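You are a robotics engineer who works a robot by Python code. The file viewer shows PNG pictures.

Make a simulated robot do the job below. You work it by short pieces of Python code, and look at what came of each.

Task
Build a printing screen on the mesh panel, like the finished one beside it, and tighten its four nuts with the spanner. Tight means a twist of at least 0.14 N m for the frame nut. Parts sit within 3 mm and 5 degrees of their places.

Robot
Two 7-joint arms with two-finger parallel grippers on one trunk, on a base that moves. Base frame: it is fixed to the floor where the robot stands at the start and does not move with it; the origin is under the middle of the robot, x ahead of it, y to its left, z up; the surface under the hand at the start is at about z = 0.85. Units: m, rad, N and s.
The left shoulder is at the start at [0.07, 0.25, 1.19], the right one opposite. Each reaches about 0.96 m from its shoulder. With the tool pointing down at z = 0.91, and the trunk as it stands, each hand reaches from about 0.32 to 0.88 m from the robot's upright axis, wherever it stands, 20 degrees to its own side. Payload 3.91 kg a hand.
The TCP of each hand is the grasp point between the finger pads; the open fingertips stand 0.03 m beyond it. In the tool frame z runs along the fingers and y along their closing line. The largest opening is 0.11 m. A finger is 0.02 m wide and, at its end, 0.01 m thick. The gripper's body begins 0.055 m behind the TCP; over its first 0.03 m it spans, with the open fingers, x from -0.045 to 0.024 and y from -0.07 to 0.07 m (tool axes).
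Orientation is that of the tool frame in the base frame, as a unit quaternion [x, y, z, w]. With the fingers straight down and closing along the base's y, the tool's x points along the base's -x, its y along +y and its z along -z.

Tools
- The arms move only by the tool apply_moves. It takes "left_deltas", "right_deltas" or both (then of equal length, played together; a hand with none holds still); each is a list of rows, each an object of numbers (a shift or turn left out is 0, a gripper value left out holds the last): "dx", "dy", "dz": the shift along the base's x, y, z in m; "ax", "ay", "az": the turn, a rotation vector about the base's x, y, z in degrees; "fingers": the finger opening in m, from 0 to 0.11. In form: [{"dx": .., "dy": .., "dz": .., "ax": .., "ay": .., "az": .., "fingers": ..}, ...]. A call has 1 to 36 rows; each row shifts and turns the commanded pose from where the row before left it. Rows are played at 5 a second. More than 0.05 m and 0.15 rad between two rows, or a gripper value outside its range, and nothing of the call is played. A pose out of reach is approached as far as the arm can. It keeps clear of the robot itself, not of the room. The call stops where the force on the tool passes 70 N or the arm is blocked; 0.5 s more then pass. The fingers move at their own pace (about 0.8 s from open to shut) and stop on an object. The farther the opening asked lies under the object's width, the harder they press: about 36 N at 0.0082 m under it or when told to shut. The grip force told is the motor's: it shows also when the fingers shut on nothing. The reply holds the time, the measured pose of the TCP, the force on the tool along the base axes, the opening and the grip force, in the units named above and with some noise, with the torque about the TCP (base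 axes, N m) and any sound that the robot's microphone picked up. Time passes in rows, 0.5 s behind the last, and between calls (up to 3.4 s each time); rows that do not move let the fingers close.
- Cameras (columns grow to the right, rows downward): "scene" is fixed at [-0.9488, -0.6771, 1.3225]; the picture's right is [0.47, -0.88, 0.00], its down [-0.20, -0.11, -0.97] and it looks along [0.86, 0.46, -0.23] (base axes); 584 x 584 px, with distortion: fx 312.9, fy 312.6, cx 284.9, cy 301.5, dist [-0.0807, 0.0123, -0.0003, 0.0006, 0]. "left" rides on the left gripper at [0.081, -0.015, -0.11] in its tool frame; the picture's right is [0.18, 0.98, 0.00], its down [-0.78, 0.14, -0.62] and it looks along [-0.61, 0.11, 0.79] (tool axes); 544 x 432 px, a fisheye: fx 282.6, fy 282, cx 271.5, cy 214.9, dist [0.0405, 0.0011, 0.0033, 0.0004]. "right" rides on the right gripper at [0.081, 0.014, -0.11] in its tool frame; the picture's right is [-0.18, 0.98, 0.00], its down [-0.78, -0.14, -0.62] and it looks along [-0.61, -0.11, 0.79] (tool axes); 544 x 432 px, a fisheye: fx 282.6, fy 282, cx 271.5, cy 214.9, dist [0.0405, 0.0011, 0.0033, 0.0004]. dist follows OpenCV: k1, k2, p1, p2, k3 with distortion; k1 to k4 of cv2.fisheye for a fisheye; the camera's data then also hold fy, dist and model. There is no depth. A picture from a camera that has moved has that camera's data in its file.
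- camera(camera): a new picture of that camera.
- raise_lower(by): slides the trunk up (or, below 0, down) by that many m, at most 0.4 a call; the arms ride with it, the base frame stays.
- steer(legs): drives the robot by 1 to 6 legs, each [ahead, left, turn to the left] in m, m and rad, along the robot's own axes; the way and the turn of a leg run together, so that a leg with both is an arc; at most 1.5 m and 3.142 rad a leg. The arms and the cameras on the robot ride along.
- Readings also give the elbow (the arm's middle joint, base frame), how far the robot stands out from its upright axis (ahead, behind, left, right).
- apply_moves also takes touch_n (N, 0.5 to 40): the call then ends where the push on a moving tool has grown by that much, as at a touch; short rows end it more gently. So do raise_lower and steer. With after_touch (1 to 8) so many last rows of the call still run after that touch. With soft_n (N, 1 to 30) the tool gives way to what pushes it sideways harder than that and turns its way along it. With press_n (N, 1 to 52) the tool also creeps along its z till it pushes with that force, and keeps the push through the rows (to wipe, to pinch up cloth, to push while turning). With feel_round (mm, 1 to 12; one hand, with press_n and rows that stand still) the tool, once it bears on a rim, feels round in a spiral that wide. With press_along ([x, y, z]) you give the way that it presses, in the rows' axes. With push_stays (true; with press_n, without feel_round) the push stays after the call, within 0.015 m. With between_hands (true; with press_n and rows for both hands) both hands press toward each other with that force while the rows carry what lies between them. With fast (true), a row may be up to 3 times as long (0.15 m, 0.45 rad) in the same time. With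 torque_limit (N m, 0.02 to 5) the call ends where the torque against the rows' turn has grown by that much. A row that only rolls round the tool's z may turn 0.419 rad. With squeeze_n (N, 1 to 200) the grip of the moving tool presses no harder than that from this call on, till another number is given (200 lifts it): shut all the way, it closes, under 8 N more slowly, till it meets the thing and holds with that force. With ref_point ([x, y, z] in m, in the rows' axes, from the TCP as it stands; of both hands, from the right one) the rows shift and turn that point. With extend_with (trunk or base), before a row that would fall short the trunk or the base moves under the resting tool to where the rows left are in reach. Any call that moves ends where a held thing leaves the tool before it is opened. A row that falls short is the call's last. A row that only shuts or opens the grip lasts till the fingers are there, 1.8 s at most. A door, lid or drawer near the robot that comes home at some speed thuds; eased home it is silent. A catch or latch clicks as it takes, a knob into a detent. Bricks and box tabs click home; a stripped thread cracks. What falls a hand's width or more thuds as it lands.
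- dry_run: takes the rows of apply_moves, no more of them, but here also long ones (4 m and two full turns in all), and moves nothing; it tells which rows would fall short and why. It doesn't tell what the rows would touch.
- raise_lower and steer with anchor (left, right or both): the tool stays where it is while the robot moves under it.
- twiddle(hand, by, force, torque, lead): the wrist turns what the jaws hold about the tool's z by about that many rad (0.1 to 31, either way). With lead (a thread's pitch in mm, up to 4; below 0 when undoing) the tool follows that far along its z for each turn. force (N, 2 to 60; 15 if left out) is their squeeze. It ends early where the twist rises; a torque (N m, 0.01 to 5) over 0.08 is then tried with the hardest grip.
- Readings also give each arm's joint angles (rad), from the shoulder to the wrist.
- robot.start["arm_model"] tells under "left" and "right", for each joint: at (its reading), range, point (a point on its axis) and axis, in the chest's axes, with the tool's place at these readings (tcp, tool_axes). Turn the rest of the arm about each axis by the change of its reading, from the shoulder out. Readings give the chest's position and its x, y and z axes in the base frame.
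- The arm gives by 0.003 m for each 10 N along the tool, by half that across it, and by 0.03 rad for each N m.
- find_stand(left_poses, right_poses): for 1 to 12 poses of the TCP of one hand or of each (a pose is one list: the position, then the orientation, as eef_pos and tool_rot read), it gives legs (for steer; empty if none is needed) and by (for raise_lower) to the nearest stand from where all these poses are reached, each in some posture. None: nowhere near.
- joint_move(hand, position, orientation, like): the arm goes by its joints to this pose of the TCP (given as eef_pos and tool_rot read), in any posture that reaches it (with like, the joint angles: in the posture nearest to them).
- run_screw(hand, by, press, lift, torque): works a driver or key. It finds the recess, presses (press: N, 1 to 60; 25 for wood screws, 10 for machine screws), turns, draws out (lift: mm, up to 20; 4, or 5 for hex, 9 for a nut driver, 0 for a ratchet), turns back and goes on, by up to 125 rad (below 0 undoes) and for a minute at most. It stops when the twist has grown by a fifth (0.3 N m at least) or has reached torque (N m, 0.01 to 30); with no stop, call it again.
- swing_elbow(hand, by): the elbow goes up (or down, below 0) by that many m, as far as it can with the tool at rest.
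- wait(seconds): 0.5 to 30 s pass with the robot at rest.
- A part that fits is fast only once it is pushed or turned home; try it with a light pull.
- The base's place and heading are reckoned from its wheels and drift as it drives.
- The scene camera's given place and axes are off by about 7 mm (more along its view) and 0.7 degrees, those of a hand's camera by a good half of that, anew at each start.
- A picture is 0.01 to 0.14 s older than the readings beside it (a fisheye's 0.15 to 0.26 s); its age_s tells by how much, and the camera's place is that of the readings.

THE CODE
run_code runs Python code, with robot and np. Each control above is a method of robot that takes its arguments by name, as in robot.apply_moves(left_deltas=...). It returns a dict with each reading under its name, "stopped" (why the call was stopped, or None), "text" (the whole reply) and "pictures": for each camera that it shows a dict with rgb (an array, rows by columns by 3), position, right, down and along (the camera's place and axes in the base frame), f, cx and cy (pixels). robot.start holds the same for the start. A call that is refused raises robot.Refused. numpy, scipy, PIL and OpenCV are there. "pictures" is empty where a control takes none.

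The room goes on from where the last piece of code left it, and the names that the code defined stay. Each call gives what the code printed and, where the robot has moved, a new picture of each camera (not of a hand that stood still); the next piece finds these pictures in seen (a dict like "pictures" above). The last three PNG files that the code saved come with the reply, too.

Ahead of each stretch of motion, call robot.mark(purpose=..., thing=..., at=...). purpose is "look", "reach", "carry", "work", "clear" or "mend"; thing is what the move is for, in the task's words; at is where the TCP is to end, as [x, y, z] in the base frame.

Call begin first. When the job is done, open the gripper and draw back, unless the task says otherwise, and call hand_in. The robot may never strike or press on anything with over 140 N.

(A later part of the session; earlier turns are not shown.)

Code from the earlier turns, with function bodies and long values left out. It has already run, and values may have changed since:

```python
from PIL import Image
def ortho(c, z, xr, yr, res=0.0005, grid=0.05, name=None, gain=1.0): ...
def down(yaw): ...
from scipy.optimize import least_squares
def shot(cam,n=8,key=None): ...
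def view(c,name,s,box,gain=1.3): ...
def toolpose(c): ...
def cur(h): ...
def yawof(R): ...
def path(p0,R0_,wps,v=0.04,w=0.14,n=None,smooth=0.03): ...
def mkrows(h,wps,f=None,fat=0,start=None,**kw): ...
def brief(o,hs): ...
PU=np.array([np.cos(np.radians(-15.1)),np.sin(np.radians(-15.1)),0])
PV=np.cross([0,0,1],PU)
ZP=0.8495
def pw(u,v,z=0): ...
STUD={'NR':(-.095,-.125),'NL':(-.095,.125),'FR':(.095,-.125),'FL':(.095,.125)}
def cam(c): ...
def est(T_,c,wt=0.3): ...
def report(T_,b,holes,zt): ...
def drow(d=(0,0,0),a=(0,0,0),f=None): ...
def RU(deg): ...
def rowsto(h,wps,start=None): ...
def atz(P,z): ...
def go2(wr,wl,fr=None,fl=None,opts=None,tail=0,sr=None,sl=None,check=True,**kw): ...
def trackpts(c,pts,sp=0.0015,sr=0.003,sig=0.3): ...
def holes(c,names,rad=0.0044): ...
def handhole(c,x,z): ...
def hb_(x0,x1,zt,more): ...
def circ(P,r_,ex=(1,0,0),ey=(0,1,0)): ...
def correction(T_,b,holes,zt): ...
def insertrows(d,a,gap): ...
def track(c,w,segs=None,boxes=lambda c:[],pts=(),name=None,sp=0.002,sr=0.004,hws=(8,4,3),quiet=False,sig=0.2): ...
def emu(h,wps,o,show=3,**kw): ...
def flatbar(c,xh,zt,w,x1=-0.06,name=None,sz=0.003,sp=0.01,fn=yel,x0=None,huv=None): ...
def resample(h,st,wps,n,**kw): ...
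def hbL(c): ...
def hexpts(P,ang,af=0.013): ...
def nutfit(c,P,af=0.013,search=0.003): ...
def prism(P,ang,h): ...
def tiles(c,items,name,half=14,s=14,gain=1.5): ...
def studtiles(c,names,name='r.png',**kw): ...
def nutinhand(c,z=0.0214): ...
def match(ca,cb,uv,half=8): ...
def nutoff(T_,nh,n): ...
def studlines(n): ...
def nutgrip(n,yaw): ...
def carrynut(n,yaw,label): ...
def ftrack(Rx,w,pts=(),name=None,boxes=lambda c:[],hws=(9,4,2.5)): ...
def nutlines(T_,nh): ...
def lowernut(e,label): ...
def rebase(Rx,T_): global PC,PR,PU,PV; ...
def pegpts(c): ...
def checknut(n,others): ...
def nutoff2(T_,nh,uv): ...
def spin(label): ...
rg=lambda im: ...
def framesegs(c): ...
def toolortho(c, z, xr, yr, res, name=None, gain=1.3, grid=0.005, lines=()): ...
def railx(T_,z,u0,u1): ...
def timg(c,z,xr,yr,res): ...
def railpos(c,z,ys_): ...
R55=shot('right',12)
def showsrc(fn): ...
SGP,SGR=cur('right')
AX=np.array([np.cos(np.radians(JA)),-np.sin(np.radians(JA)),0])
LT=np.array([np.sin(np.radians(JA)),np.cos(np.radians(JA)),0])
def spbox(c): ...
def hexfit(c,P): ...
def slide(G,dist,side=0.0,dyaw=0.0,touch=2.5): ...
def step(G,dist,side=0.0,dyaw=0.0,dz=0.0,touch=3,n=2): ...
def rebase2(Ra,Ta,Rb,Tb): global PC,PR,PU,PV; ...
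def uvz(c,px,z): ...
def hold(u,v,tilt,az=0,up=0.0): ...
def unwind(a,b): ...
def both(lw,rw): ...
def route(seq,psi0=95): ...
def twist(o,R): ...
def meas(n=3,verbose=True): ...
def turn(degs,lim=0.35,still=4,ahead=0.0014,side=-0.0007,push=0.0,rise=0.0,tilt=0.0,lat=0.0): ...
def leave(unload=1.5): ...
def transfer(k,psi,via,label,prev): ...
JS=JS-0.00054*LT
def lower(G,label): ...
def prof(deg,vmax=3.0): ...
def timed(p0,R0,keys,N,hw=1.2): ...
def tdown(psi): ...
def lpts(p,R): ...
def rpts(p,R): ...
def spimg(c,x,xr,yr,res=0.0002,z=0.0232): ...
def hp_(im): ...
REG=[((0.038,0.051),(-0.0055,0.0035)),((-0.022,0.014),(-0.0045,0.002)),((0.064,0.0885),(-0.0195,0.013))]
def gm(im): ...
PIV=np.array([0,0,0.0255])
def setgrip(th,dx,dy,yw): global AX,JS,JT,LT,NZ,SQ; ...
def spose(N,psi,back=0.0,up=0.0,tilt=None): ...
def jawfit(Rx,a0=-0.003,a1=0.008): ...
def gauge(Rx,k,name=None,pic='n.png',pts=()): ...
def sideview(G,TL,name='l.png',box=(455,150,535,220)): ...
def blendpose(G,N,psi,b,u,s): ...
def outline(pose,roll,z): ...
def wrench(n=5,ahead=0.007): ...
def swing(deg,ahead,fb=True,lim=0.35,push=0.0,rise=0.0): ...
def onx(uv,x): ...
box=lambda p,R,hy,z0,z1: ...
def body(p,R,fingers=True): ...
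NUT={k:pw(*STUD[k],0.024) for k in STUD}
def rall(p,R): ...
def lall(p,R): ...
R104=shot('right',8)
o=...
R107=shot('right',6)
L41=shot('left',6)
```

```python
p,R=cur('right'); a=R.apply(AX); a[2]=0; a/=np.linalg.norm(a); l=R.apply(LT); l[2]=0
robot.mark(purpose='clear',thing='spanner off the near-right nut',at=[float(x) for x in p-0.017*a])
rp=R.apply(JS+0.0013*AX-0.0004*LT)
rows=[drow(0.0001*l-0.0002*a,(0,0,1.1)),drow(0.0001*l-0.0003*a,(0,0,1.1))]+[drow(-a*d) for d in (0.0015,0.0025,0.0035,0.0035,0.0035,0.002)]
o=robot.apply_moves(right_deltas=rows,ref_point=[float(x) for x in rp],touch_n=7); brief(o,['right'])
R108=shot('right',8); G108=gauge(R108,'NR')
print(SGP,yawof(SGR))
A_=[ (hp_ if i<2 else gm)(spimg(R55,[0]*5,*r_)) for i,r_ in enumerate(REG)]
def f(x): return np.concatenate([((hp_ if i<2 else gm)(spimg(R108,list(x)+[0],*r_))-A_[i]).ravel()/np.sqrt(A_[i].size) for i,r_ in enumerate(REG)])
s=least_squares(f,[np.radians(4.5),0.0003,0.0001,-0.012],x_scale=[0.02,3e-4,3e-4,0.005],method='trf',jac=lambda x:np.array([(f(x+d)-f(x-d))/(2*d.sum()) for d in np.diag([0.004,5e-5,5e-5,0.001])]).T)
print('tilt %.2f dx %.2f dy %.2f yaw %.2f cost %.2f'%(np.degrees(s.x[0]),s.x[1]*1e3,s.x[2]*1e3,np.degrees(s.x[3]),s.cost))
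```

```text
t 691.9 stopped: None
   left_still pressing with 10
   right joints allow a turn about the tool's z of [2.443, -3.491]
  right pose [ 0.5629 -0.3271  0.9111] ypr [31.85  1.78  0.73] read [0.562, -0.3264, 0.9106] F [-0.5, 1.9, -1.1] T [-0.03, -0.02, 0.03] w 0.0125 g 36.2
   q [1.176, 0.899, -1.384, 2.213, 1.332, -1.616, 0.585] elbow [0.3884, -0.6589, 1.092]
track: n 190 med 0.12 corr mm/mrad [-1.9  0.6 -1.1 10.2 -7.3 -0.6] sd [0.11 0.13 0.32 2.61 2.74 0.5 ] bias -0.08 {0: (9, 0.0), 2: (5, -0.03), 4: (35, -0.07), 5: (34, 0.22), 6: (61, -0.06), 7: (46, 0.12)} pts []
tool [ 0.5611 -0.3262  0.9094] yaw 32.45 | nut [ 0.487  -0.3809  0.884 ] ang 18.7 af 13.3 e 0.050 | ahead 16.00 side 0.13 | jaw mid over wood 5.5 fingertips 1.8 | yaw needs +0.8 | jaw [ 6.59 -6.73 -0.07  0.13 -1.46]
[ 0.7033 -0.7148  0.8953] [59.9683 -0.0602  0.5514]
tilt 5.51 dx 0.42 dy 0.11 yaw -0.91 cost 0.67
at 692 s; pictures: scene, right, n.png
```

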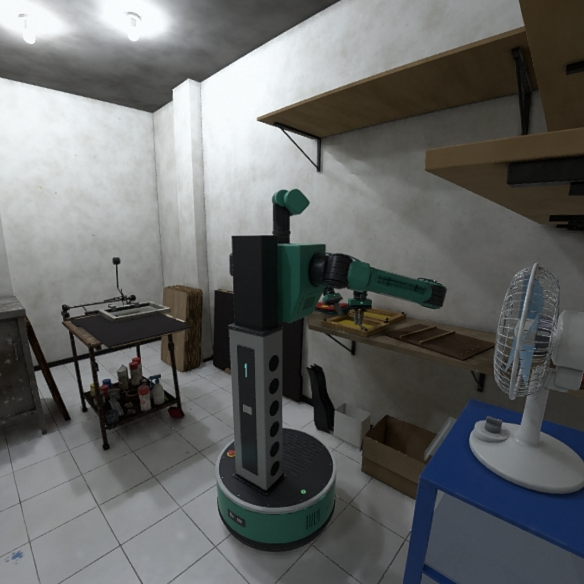

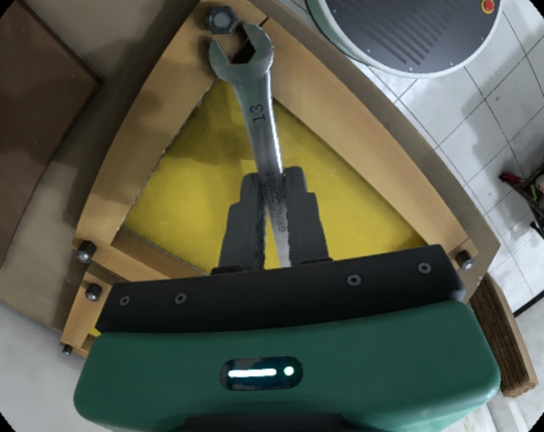

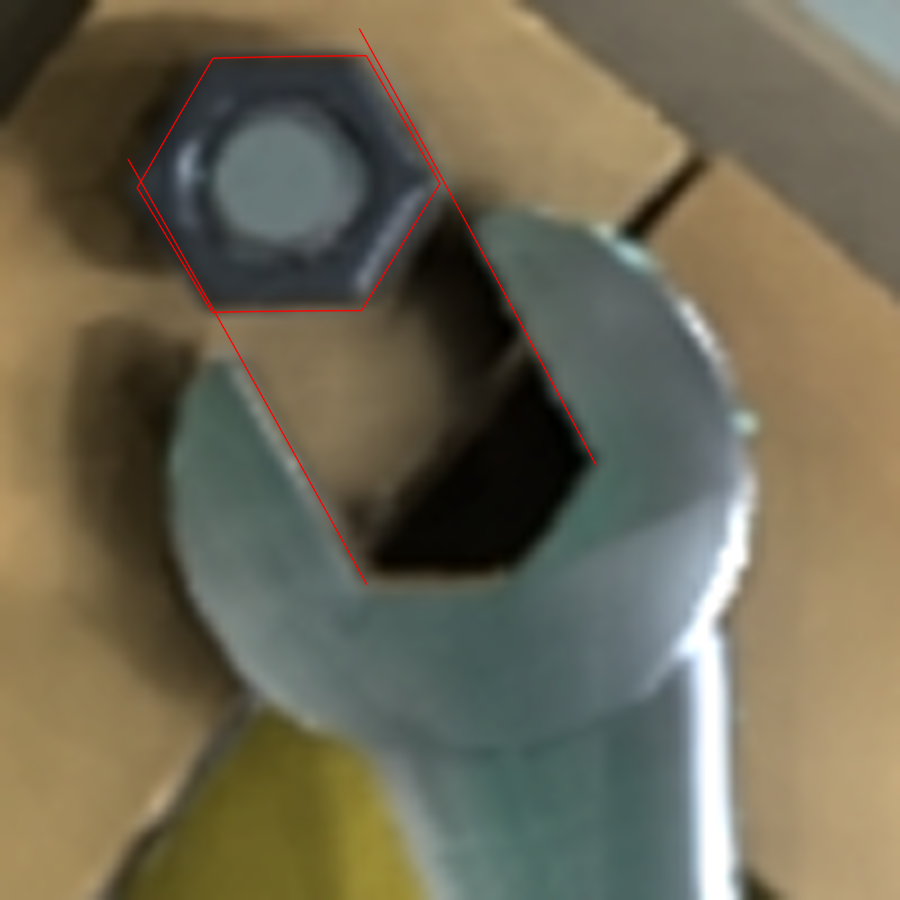

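```python
setgrip(5.2,0.0004,0.0001,-0.85)
RP=down(59.75)*SQ.inv(); PP=SGP+SGR.apply(PIV)-RP.apply(PIV+[0.0004,0.0001,0])
hvP=PP+[0,0,0.014]
p,R=cur('right'); pl,Rl=cur('left')
WR=path(p,R,[(atz(p,0.955),R),(atz(PP,0.955),RP),(hvP,RP)],v=0.03,w=0.1,smooth=0.025); N=len(WR)
endL=pl+0.10*PV-0.04*PU+[0,0,0.13]
WL=timed(pl,Rl,[(1,pl+[0,0,0.004],Rl),(3,pl+[0,0,0.035],Rl),(9,endL-0.01*PV-[0,0,0.008],Rl),(10,endL,Rl),(N,endL,Rl)],N,hw=0.5)
Rr=rowsto('right',WR); L=rowsto('left',WL)
t=robot.dry_run(left_deltas=L,right_deltas=Rr)['text']; print(N,t)
robot.mark(purpose='carry',thing='spanner back to its rails; left hand lets go of the frame',at=[float(x) for x in hvP])
if 'every row' in t:
    o=robot.apply_moves(left_deltas=L,right_deltas=Rr); brief(o,['left','right'])
    R109=shot('right',8); L42=shot('left',8)
    c=cam(R109); p0_,R0_=toolpose(R55)
    a_=ortho(cam(R55),0.8688,(0.63,0.78),(-0.82,-0.62),res=0.00025,grid=0.01,gain=1.5); b_=ortho(c,0.8688,(0.63,0.78),(-0.82,-0.62),res=0.00025,grid=0.01,gain=1.5)
    Image.fromarray(np.vstack([a_,b_])).save('o.png'); view(L42,'l.png',2,(0,0,544,432))
```

```text
19 every row is in reach
t 696.9 stopped: None
   left joints allow a turn about the tool's z of [2.094, -4.712]
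   right joints allow a turn about the tool's z of [4.014, -1.92]
  left pose [ 0.7032 -0.0713  1.0301] ypr [ 72.59  15.31 -39.53] read [0.7029, -0.0713, 1.0284] F [0.2, -0.6, -0.1] T [-0.03, 0.0, 0.0] w 0.0 g 25.6
   q [1.758, 0.738, -1.854, 1.836, -0.855, 0.911, -1.031] elbow [0.6026, 0.3769, 1.2387]
  right pose [ 0.7047 -0.7095  0.9114] ypr [59.07  2.24 -4.32] read [0.7053, -0.7095, 0.9093] F [0.3, -0.7, -0.9] T [-0.03, 0.02, 0.01] w 0.0125 g 35.7
   q [1.274, 1.084, -1.347, 1.288, 1.375, -1.534, -0.976] elbow [0.3399, -0.6897, 1.1328]
at 697 s; pictures: scene, right, left, o.png, l.png
```

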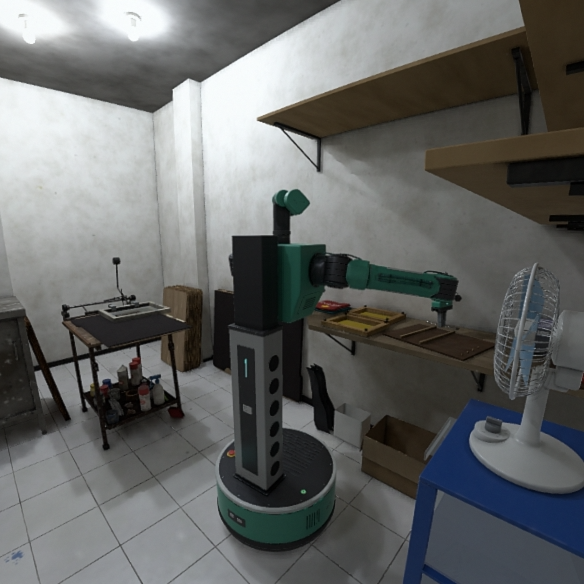

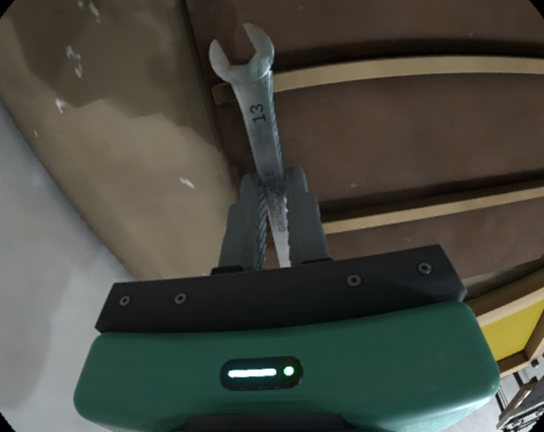

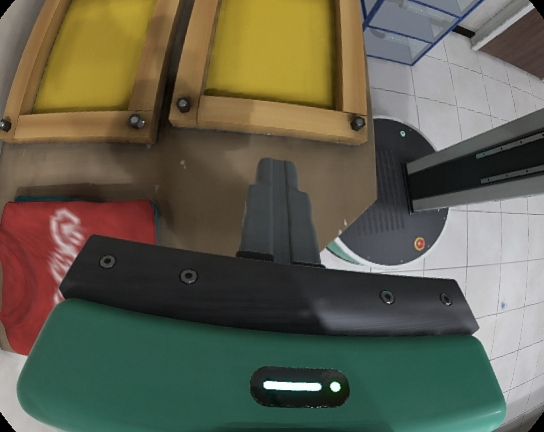

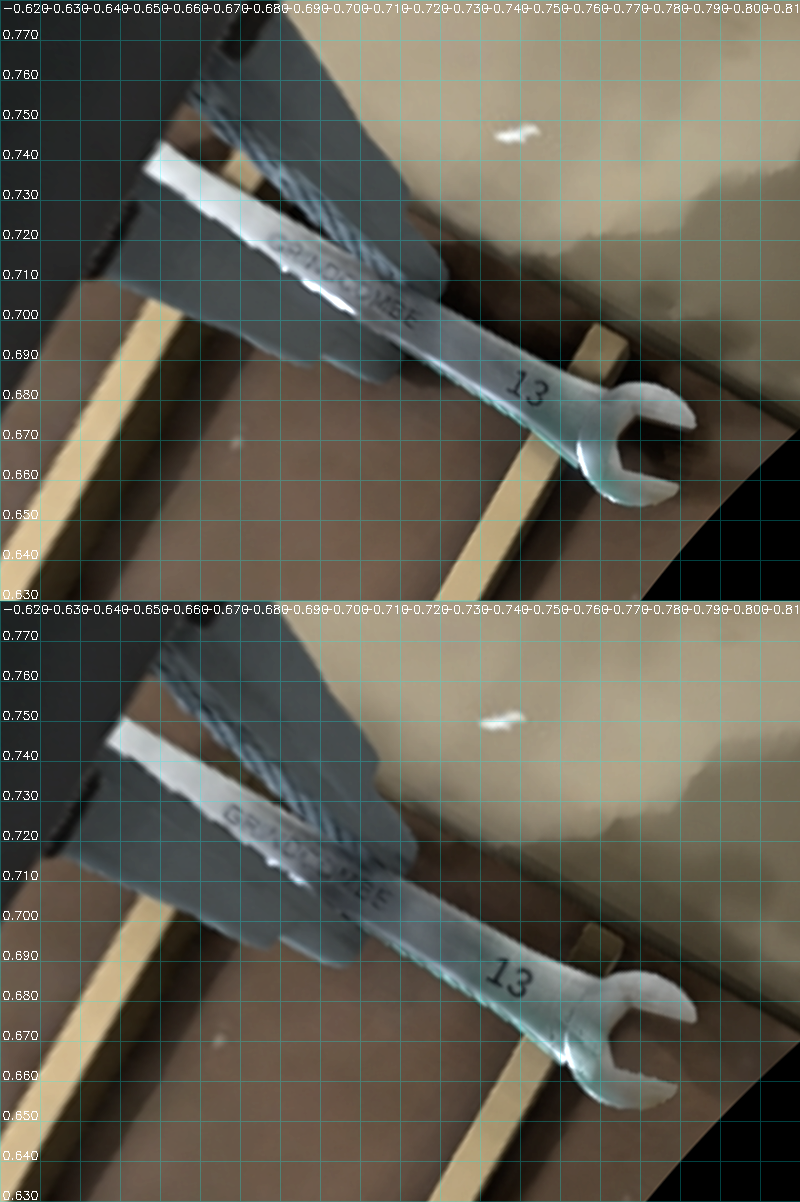

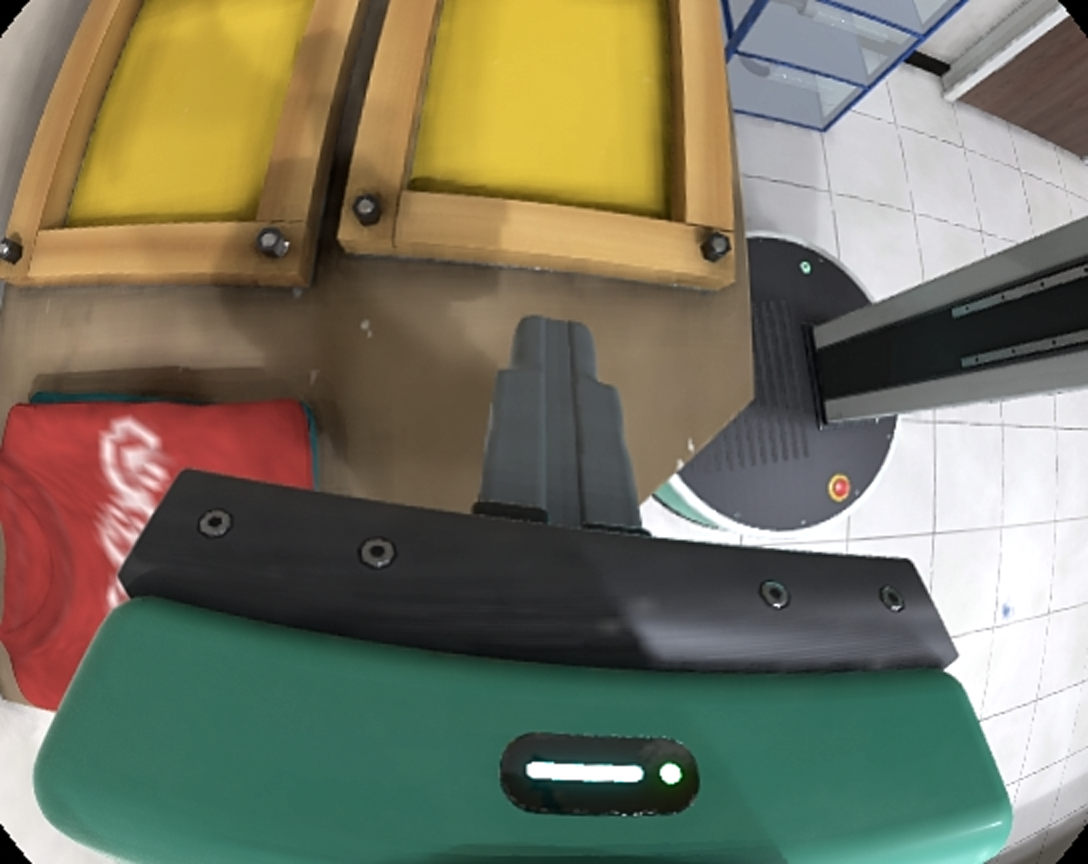

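```python
p,R=cur('right'); d=PP-p; print(PP,d)
robot.mark(purpose='carry',thing='spanner down onto its rails',at=[float(x) for x in PP])
dxy=np.array([d[0],d[1],0])
rows=[drow(dxy*0.6+[0,0,-0.005]),drow(dxy*0.4+[0,0,-0.005])]+[drow((0,0,z)) for z in (-0.003,-0.0015,-0.001,-0.001,-0.001,-0.001,-0.001)]
o=robot.apply_moves(right_deltas=rows,touch_n=2.5); brief(o,['right'])
R110=shot('right',6)
c=cam(R110); a_=ortho(cam(R55),0.8688,(0.63,0.78),(-0.82,-0.62),res=0.00025,grid=0.01,gain=1.5); b_=ortho(c,0.8688,(0.63,0.78),(-0.82,-0.62),res=0.00025,grid=0.01,gain=1.5)
Image.fromarray(np.vstack([a_,b_])).save('o.png')
```

```text
[ 0.7048 -0.7123  0.8951] [ 0.0001 -0.0028 -0.0162]
t 698.7 stopped: stopped in row 6 (right hand): the force on the tool changed by as much as was asked; the commanded pose now lies on the row's line, as far along as the tool got
   right joints allow a turn about the tool's z of [4.014, -1.92]
   stopped in row 6 (right hand) the force on the tool changed by as much as was asked; the commanded pose now lies on the row's line, as far along as the tool got
  right pose [ 0.7046 -0.713   0.8948] ypr [59.09  2.27 -4.26] read [0.7048, -0.7131, 0.893] F [-0.4, -0.6, -0.3] T [0.05, 0.01, 0.01] w 0.0125 g 35.8
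   q [1.251, 1.077, -1.347, 1.269, 1.37, -1.508, -0.986] elbow [0.3388, -0.6904, 1.1278]
at 699 s; pictures: scene, right, o.png
```

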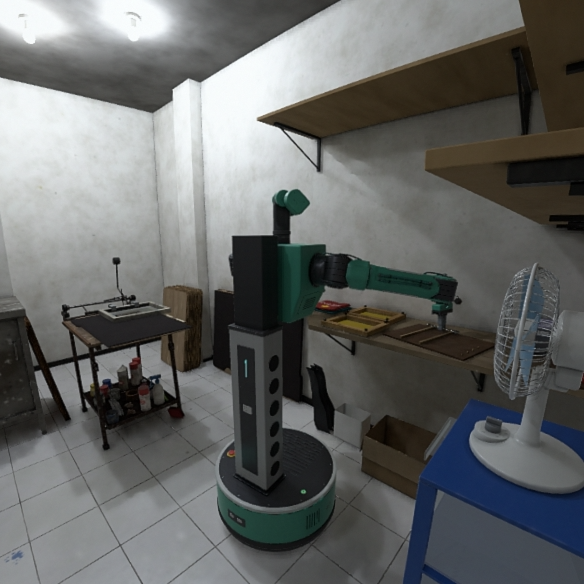

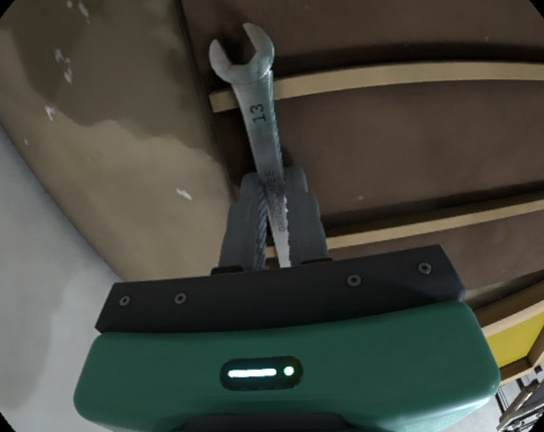

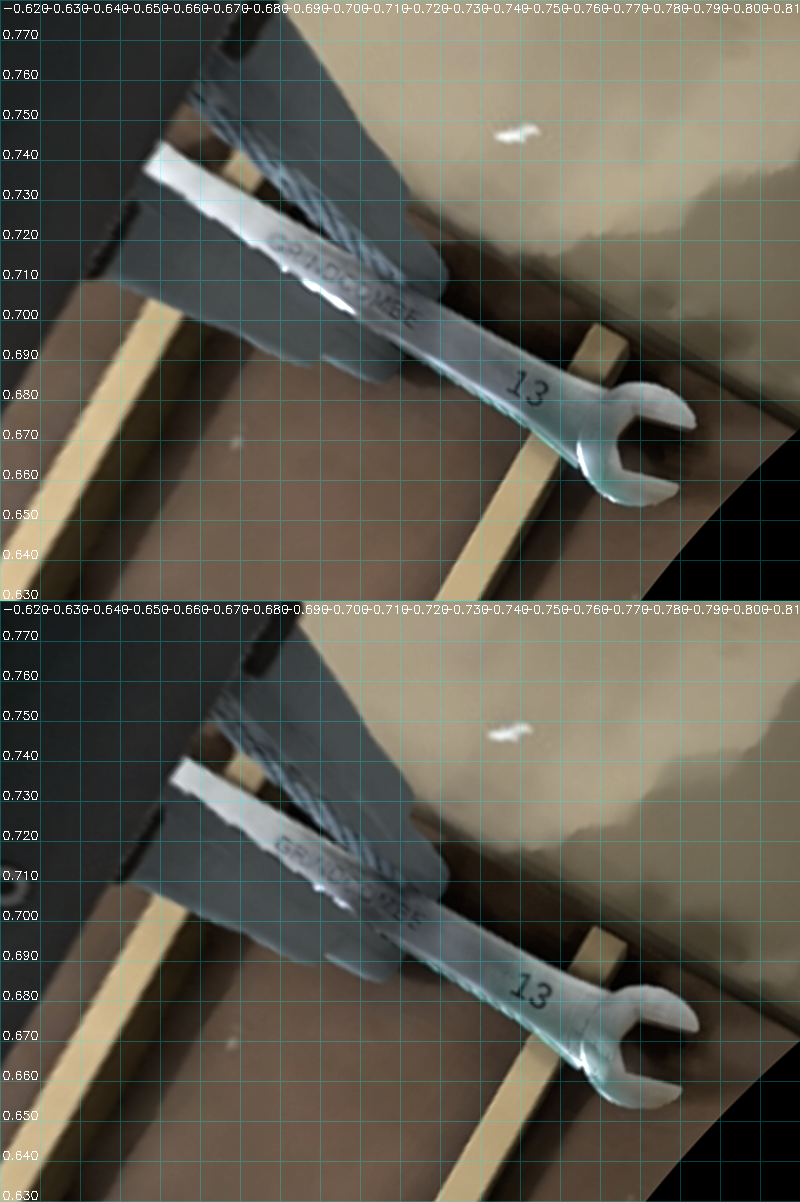

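```python
p,R=cur('right'); end=p+np.array([-0.05,0.03,0.13])
robot.mark(purpose='clear',thing='spanner',at=[float(x) for x in end])
o=robot.apply_moves(right_deltas=[drow(f=0.036)]); 
Rr=mkrows('right',[(p+[0,0,0.045],R),(end,down(60))],f=0.05,fat=2,v=0.03,smooth=0.015)
L=[drow(f=0.05) for r_ in Rr]
o=robot.apply_moves(right_deltas=Rr,left_deltas=L); brief(o,['left','right'])
R111=shot('right',8); L43=shot('left',8); S=shot('scene',10)
view(R111,'r.png',2,(0,0,544,432)); view(S,'s.png',6,(295,270,505,375),gain=1.5)
TL=ftrack(L43,0.05,name='t.png')
for k,exp in (('FL',28.0+18.18),('NL',None)):
    print(k,hexfit(TL,atz(pw(*STUD[k]),ZP+0.0345)))
```

```text
t 701.1 stopped: None
   left joints allow a turn about the tool's z of [2.094, -4.712]
   right joints allow a turn about the tool's z of [3.84, -2.094]
  left pose [ 0.7028 -0.072   1.029 ] ypr [ 72.65  15.3  -39.43] read [0.7029, -0.0712, 1.0285] F [0.1, -0.7, -0.3] T [0.0, 0.0, -0.03] w 0.0502 g 0.1
   q [1.758, 0.737, -1.854, 1.834, -0.855, 0.913, -1.03] elbow [0.6026, 0.3769, 1.2387]
  right pose [ 0.6546 -0.685   1.0273] ypr [60.41  0.05 -0.14] read [0.6553, -0.6851, 1.0256] F [-0.2, 0.1, 0.2] T [0.02, -0.02, 0.02] w 0.0501 g 0.0
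   q [1.363, 1.237, -1.218, 1.538, 1.492, -1.721, -0.916] elbow [0.2876, -0.7153, 1.1671]
track: n 225 med 0.12 corr mm/mrad [0.6 3.2 0.5 6.2 0.7 2.1] sd [0.63 0.44 0.6  2.93 2.88 1.16] bias -0.0 {0: (34, -0.09), 1: (38, 0.02), 2: (37, -0.07), 3: (34, 0.06), 4: (42, 0.04), 6: (40, 0.01)} pts []
FL (array([ 0.7472, -0.2065,  0.884 ]), np.float64(32.4829059479416), np.float64(0.012699676977583296), np.float64(0.04065467249417705))
NL (array([ 0.568 , -0.1447,  0.884 ]), np.float64(56.08792944711509), np.float64(0.012921302708629208), np.float64(0.059011465103712385))
at 701 s; pictures: scene, right, left, r.png, s.png, t.png
```

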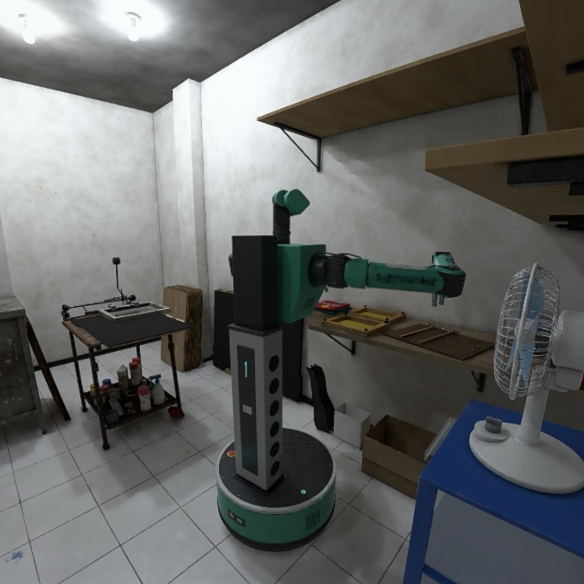

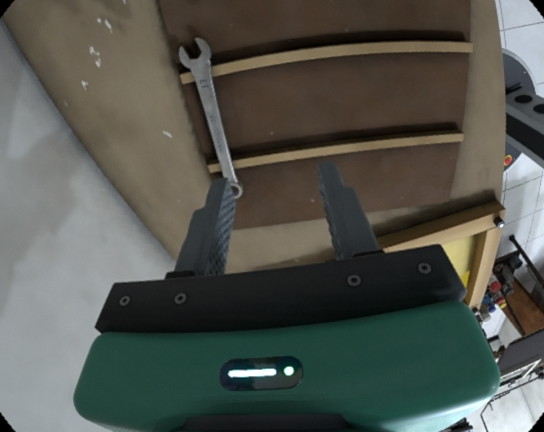

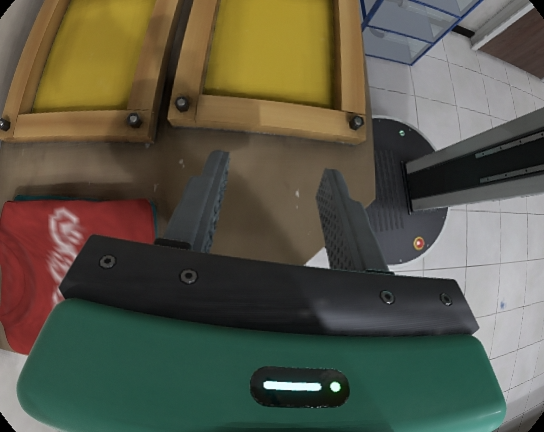

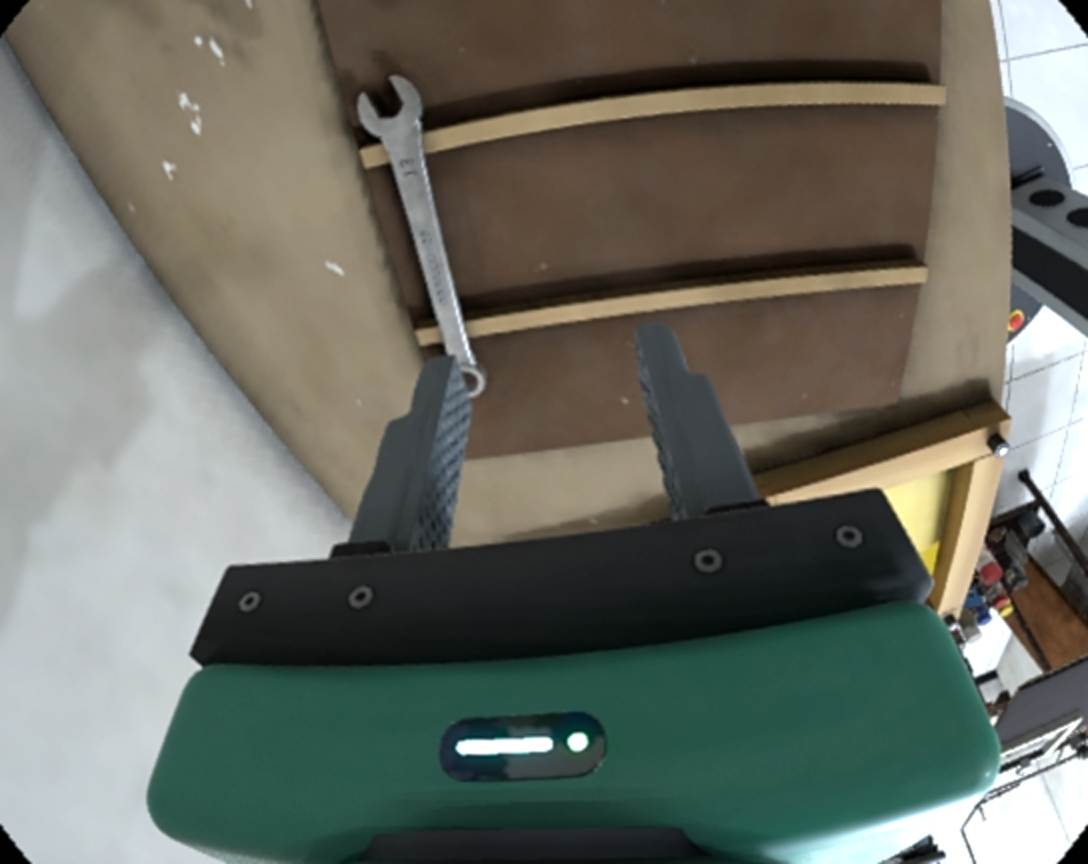

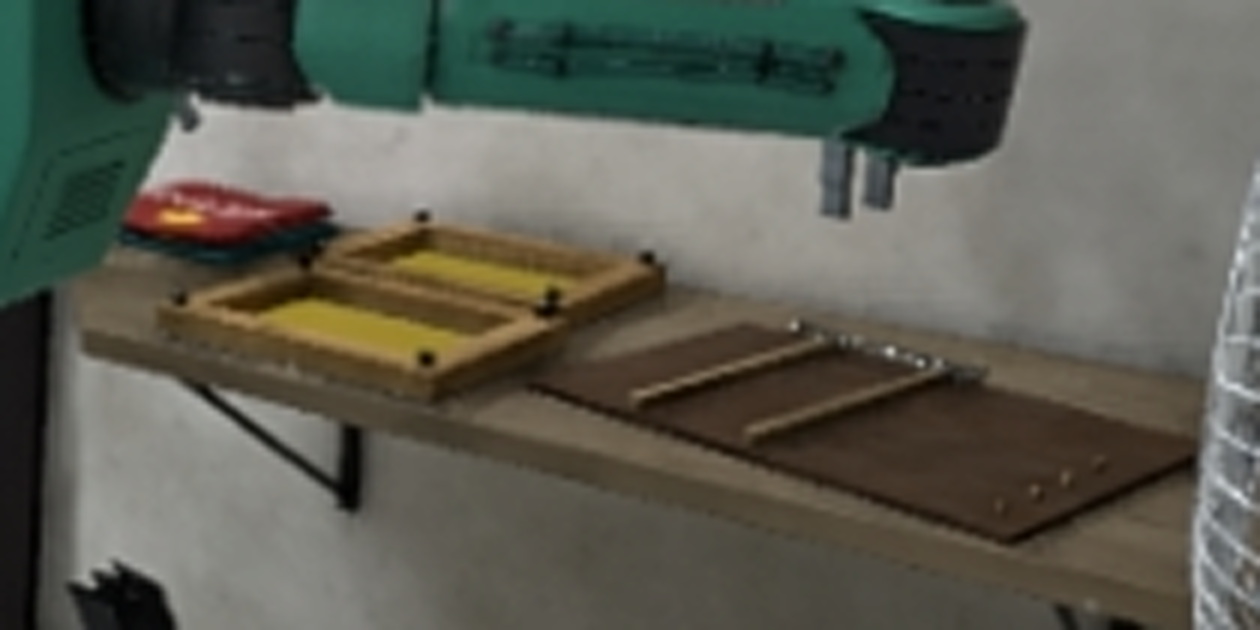

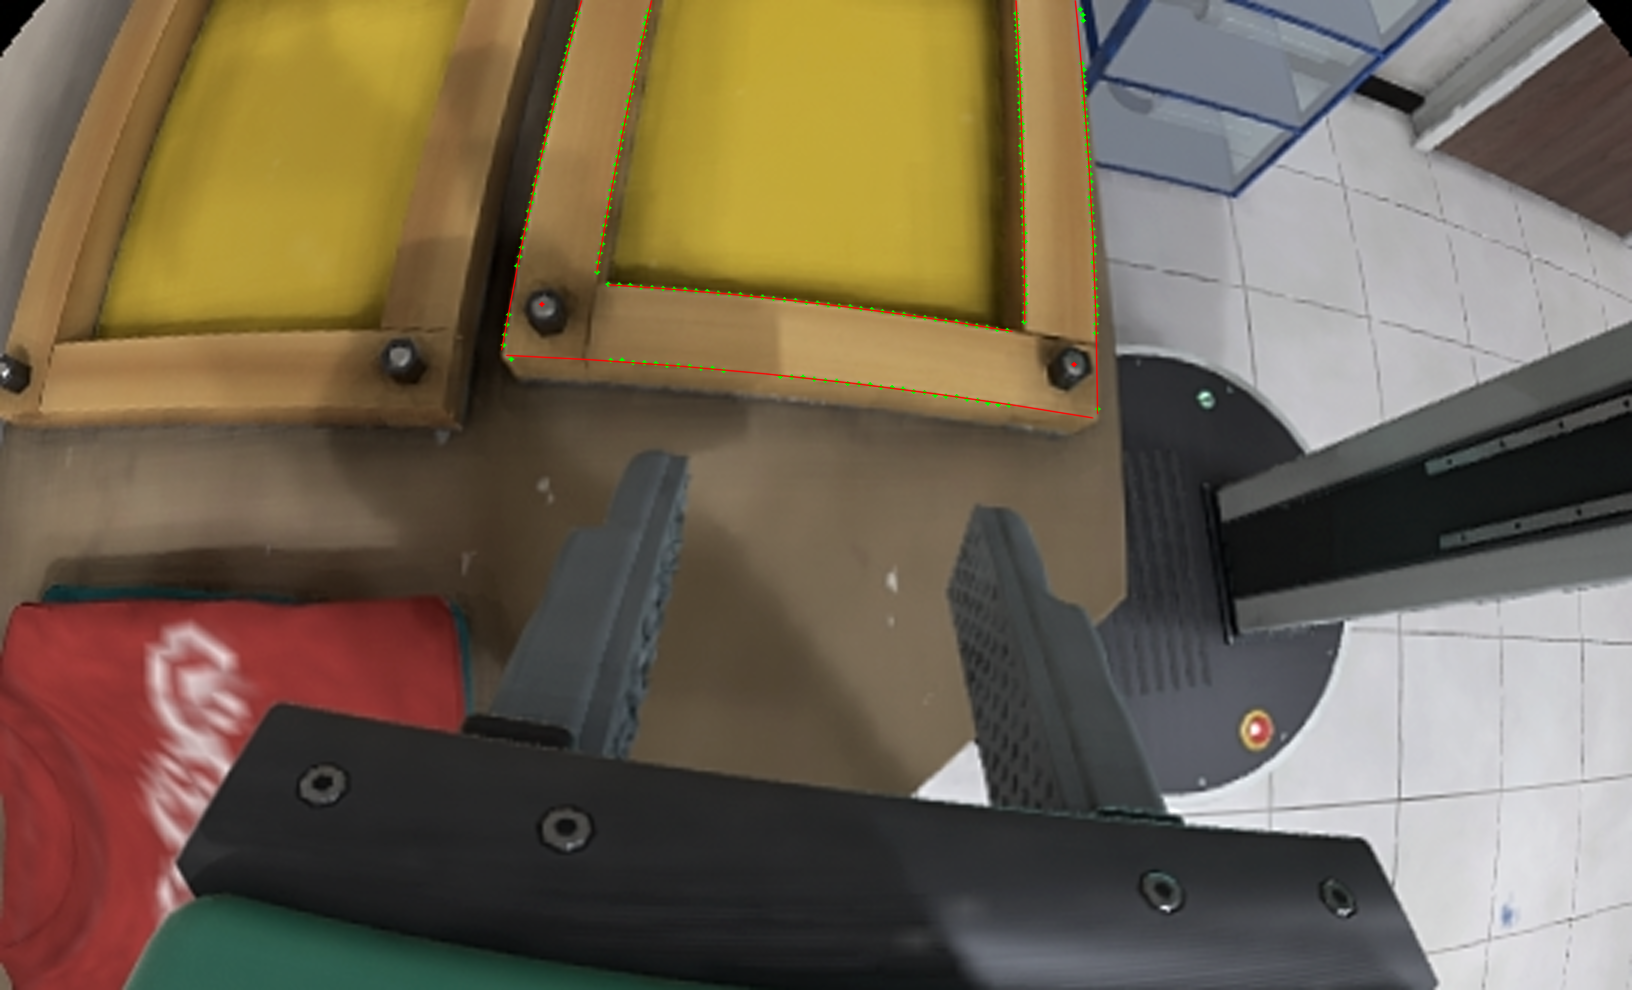

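Request:
hand_in()

```text
Handed in.
```

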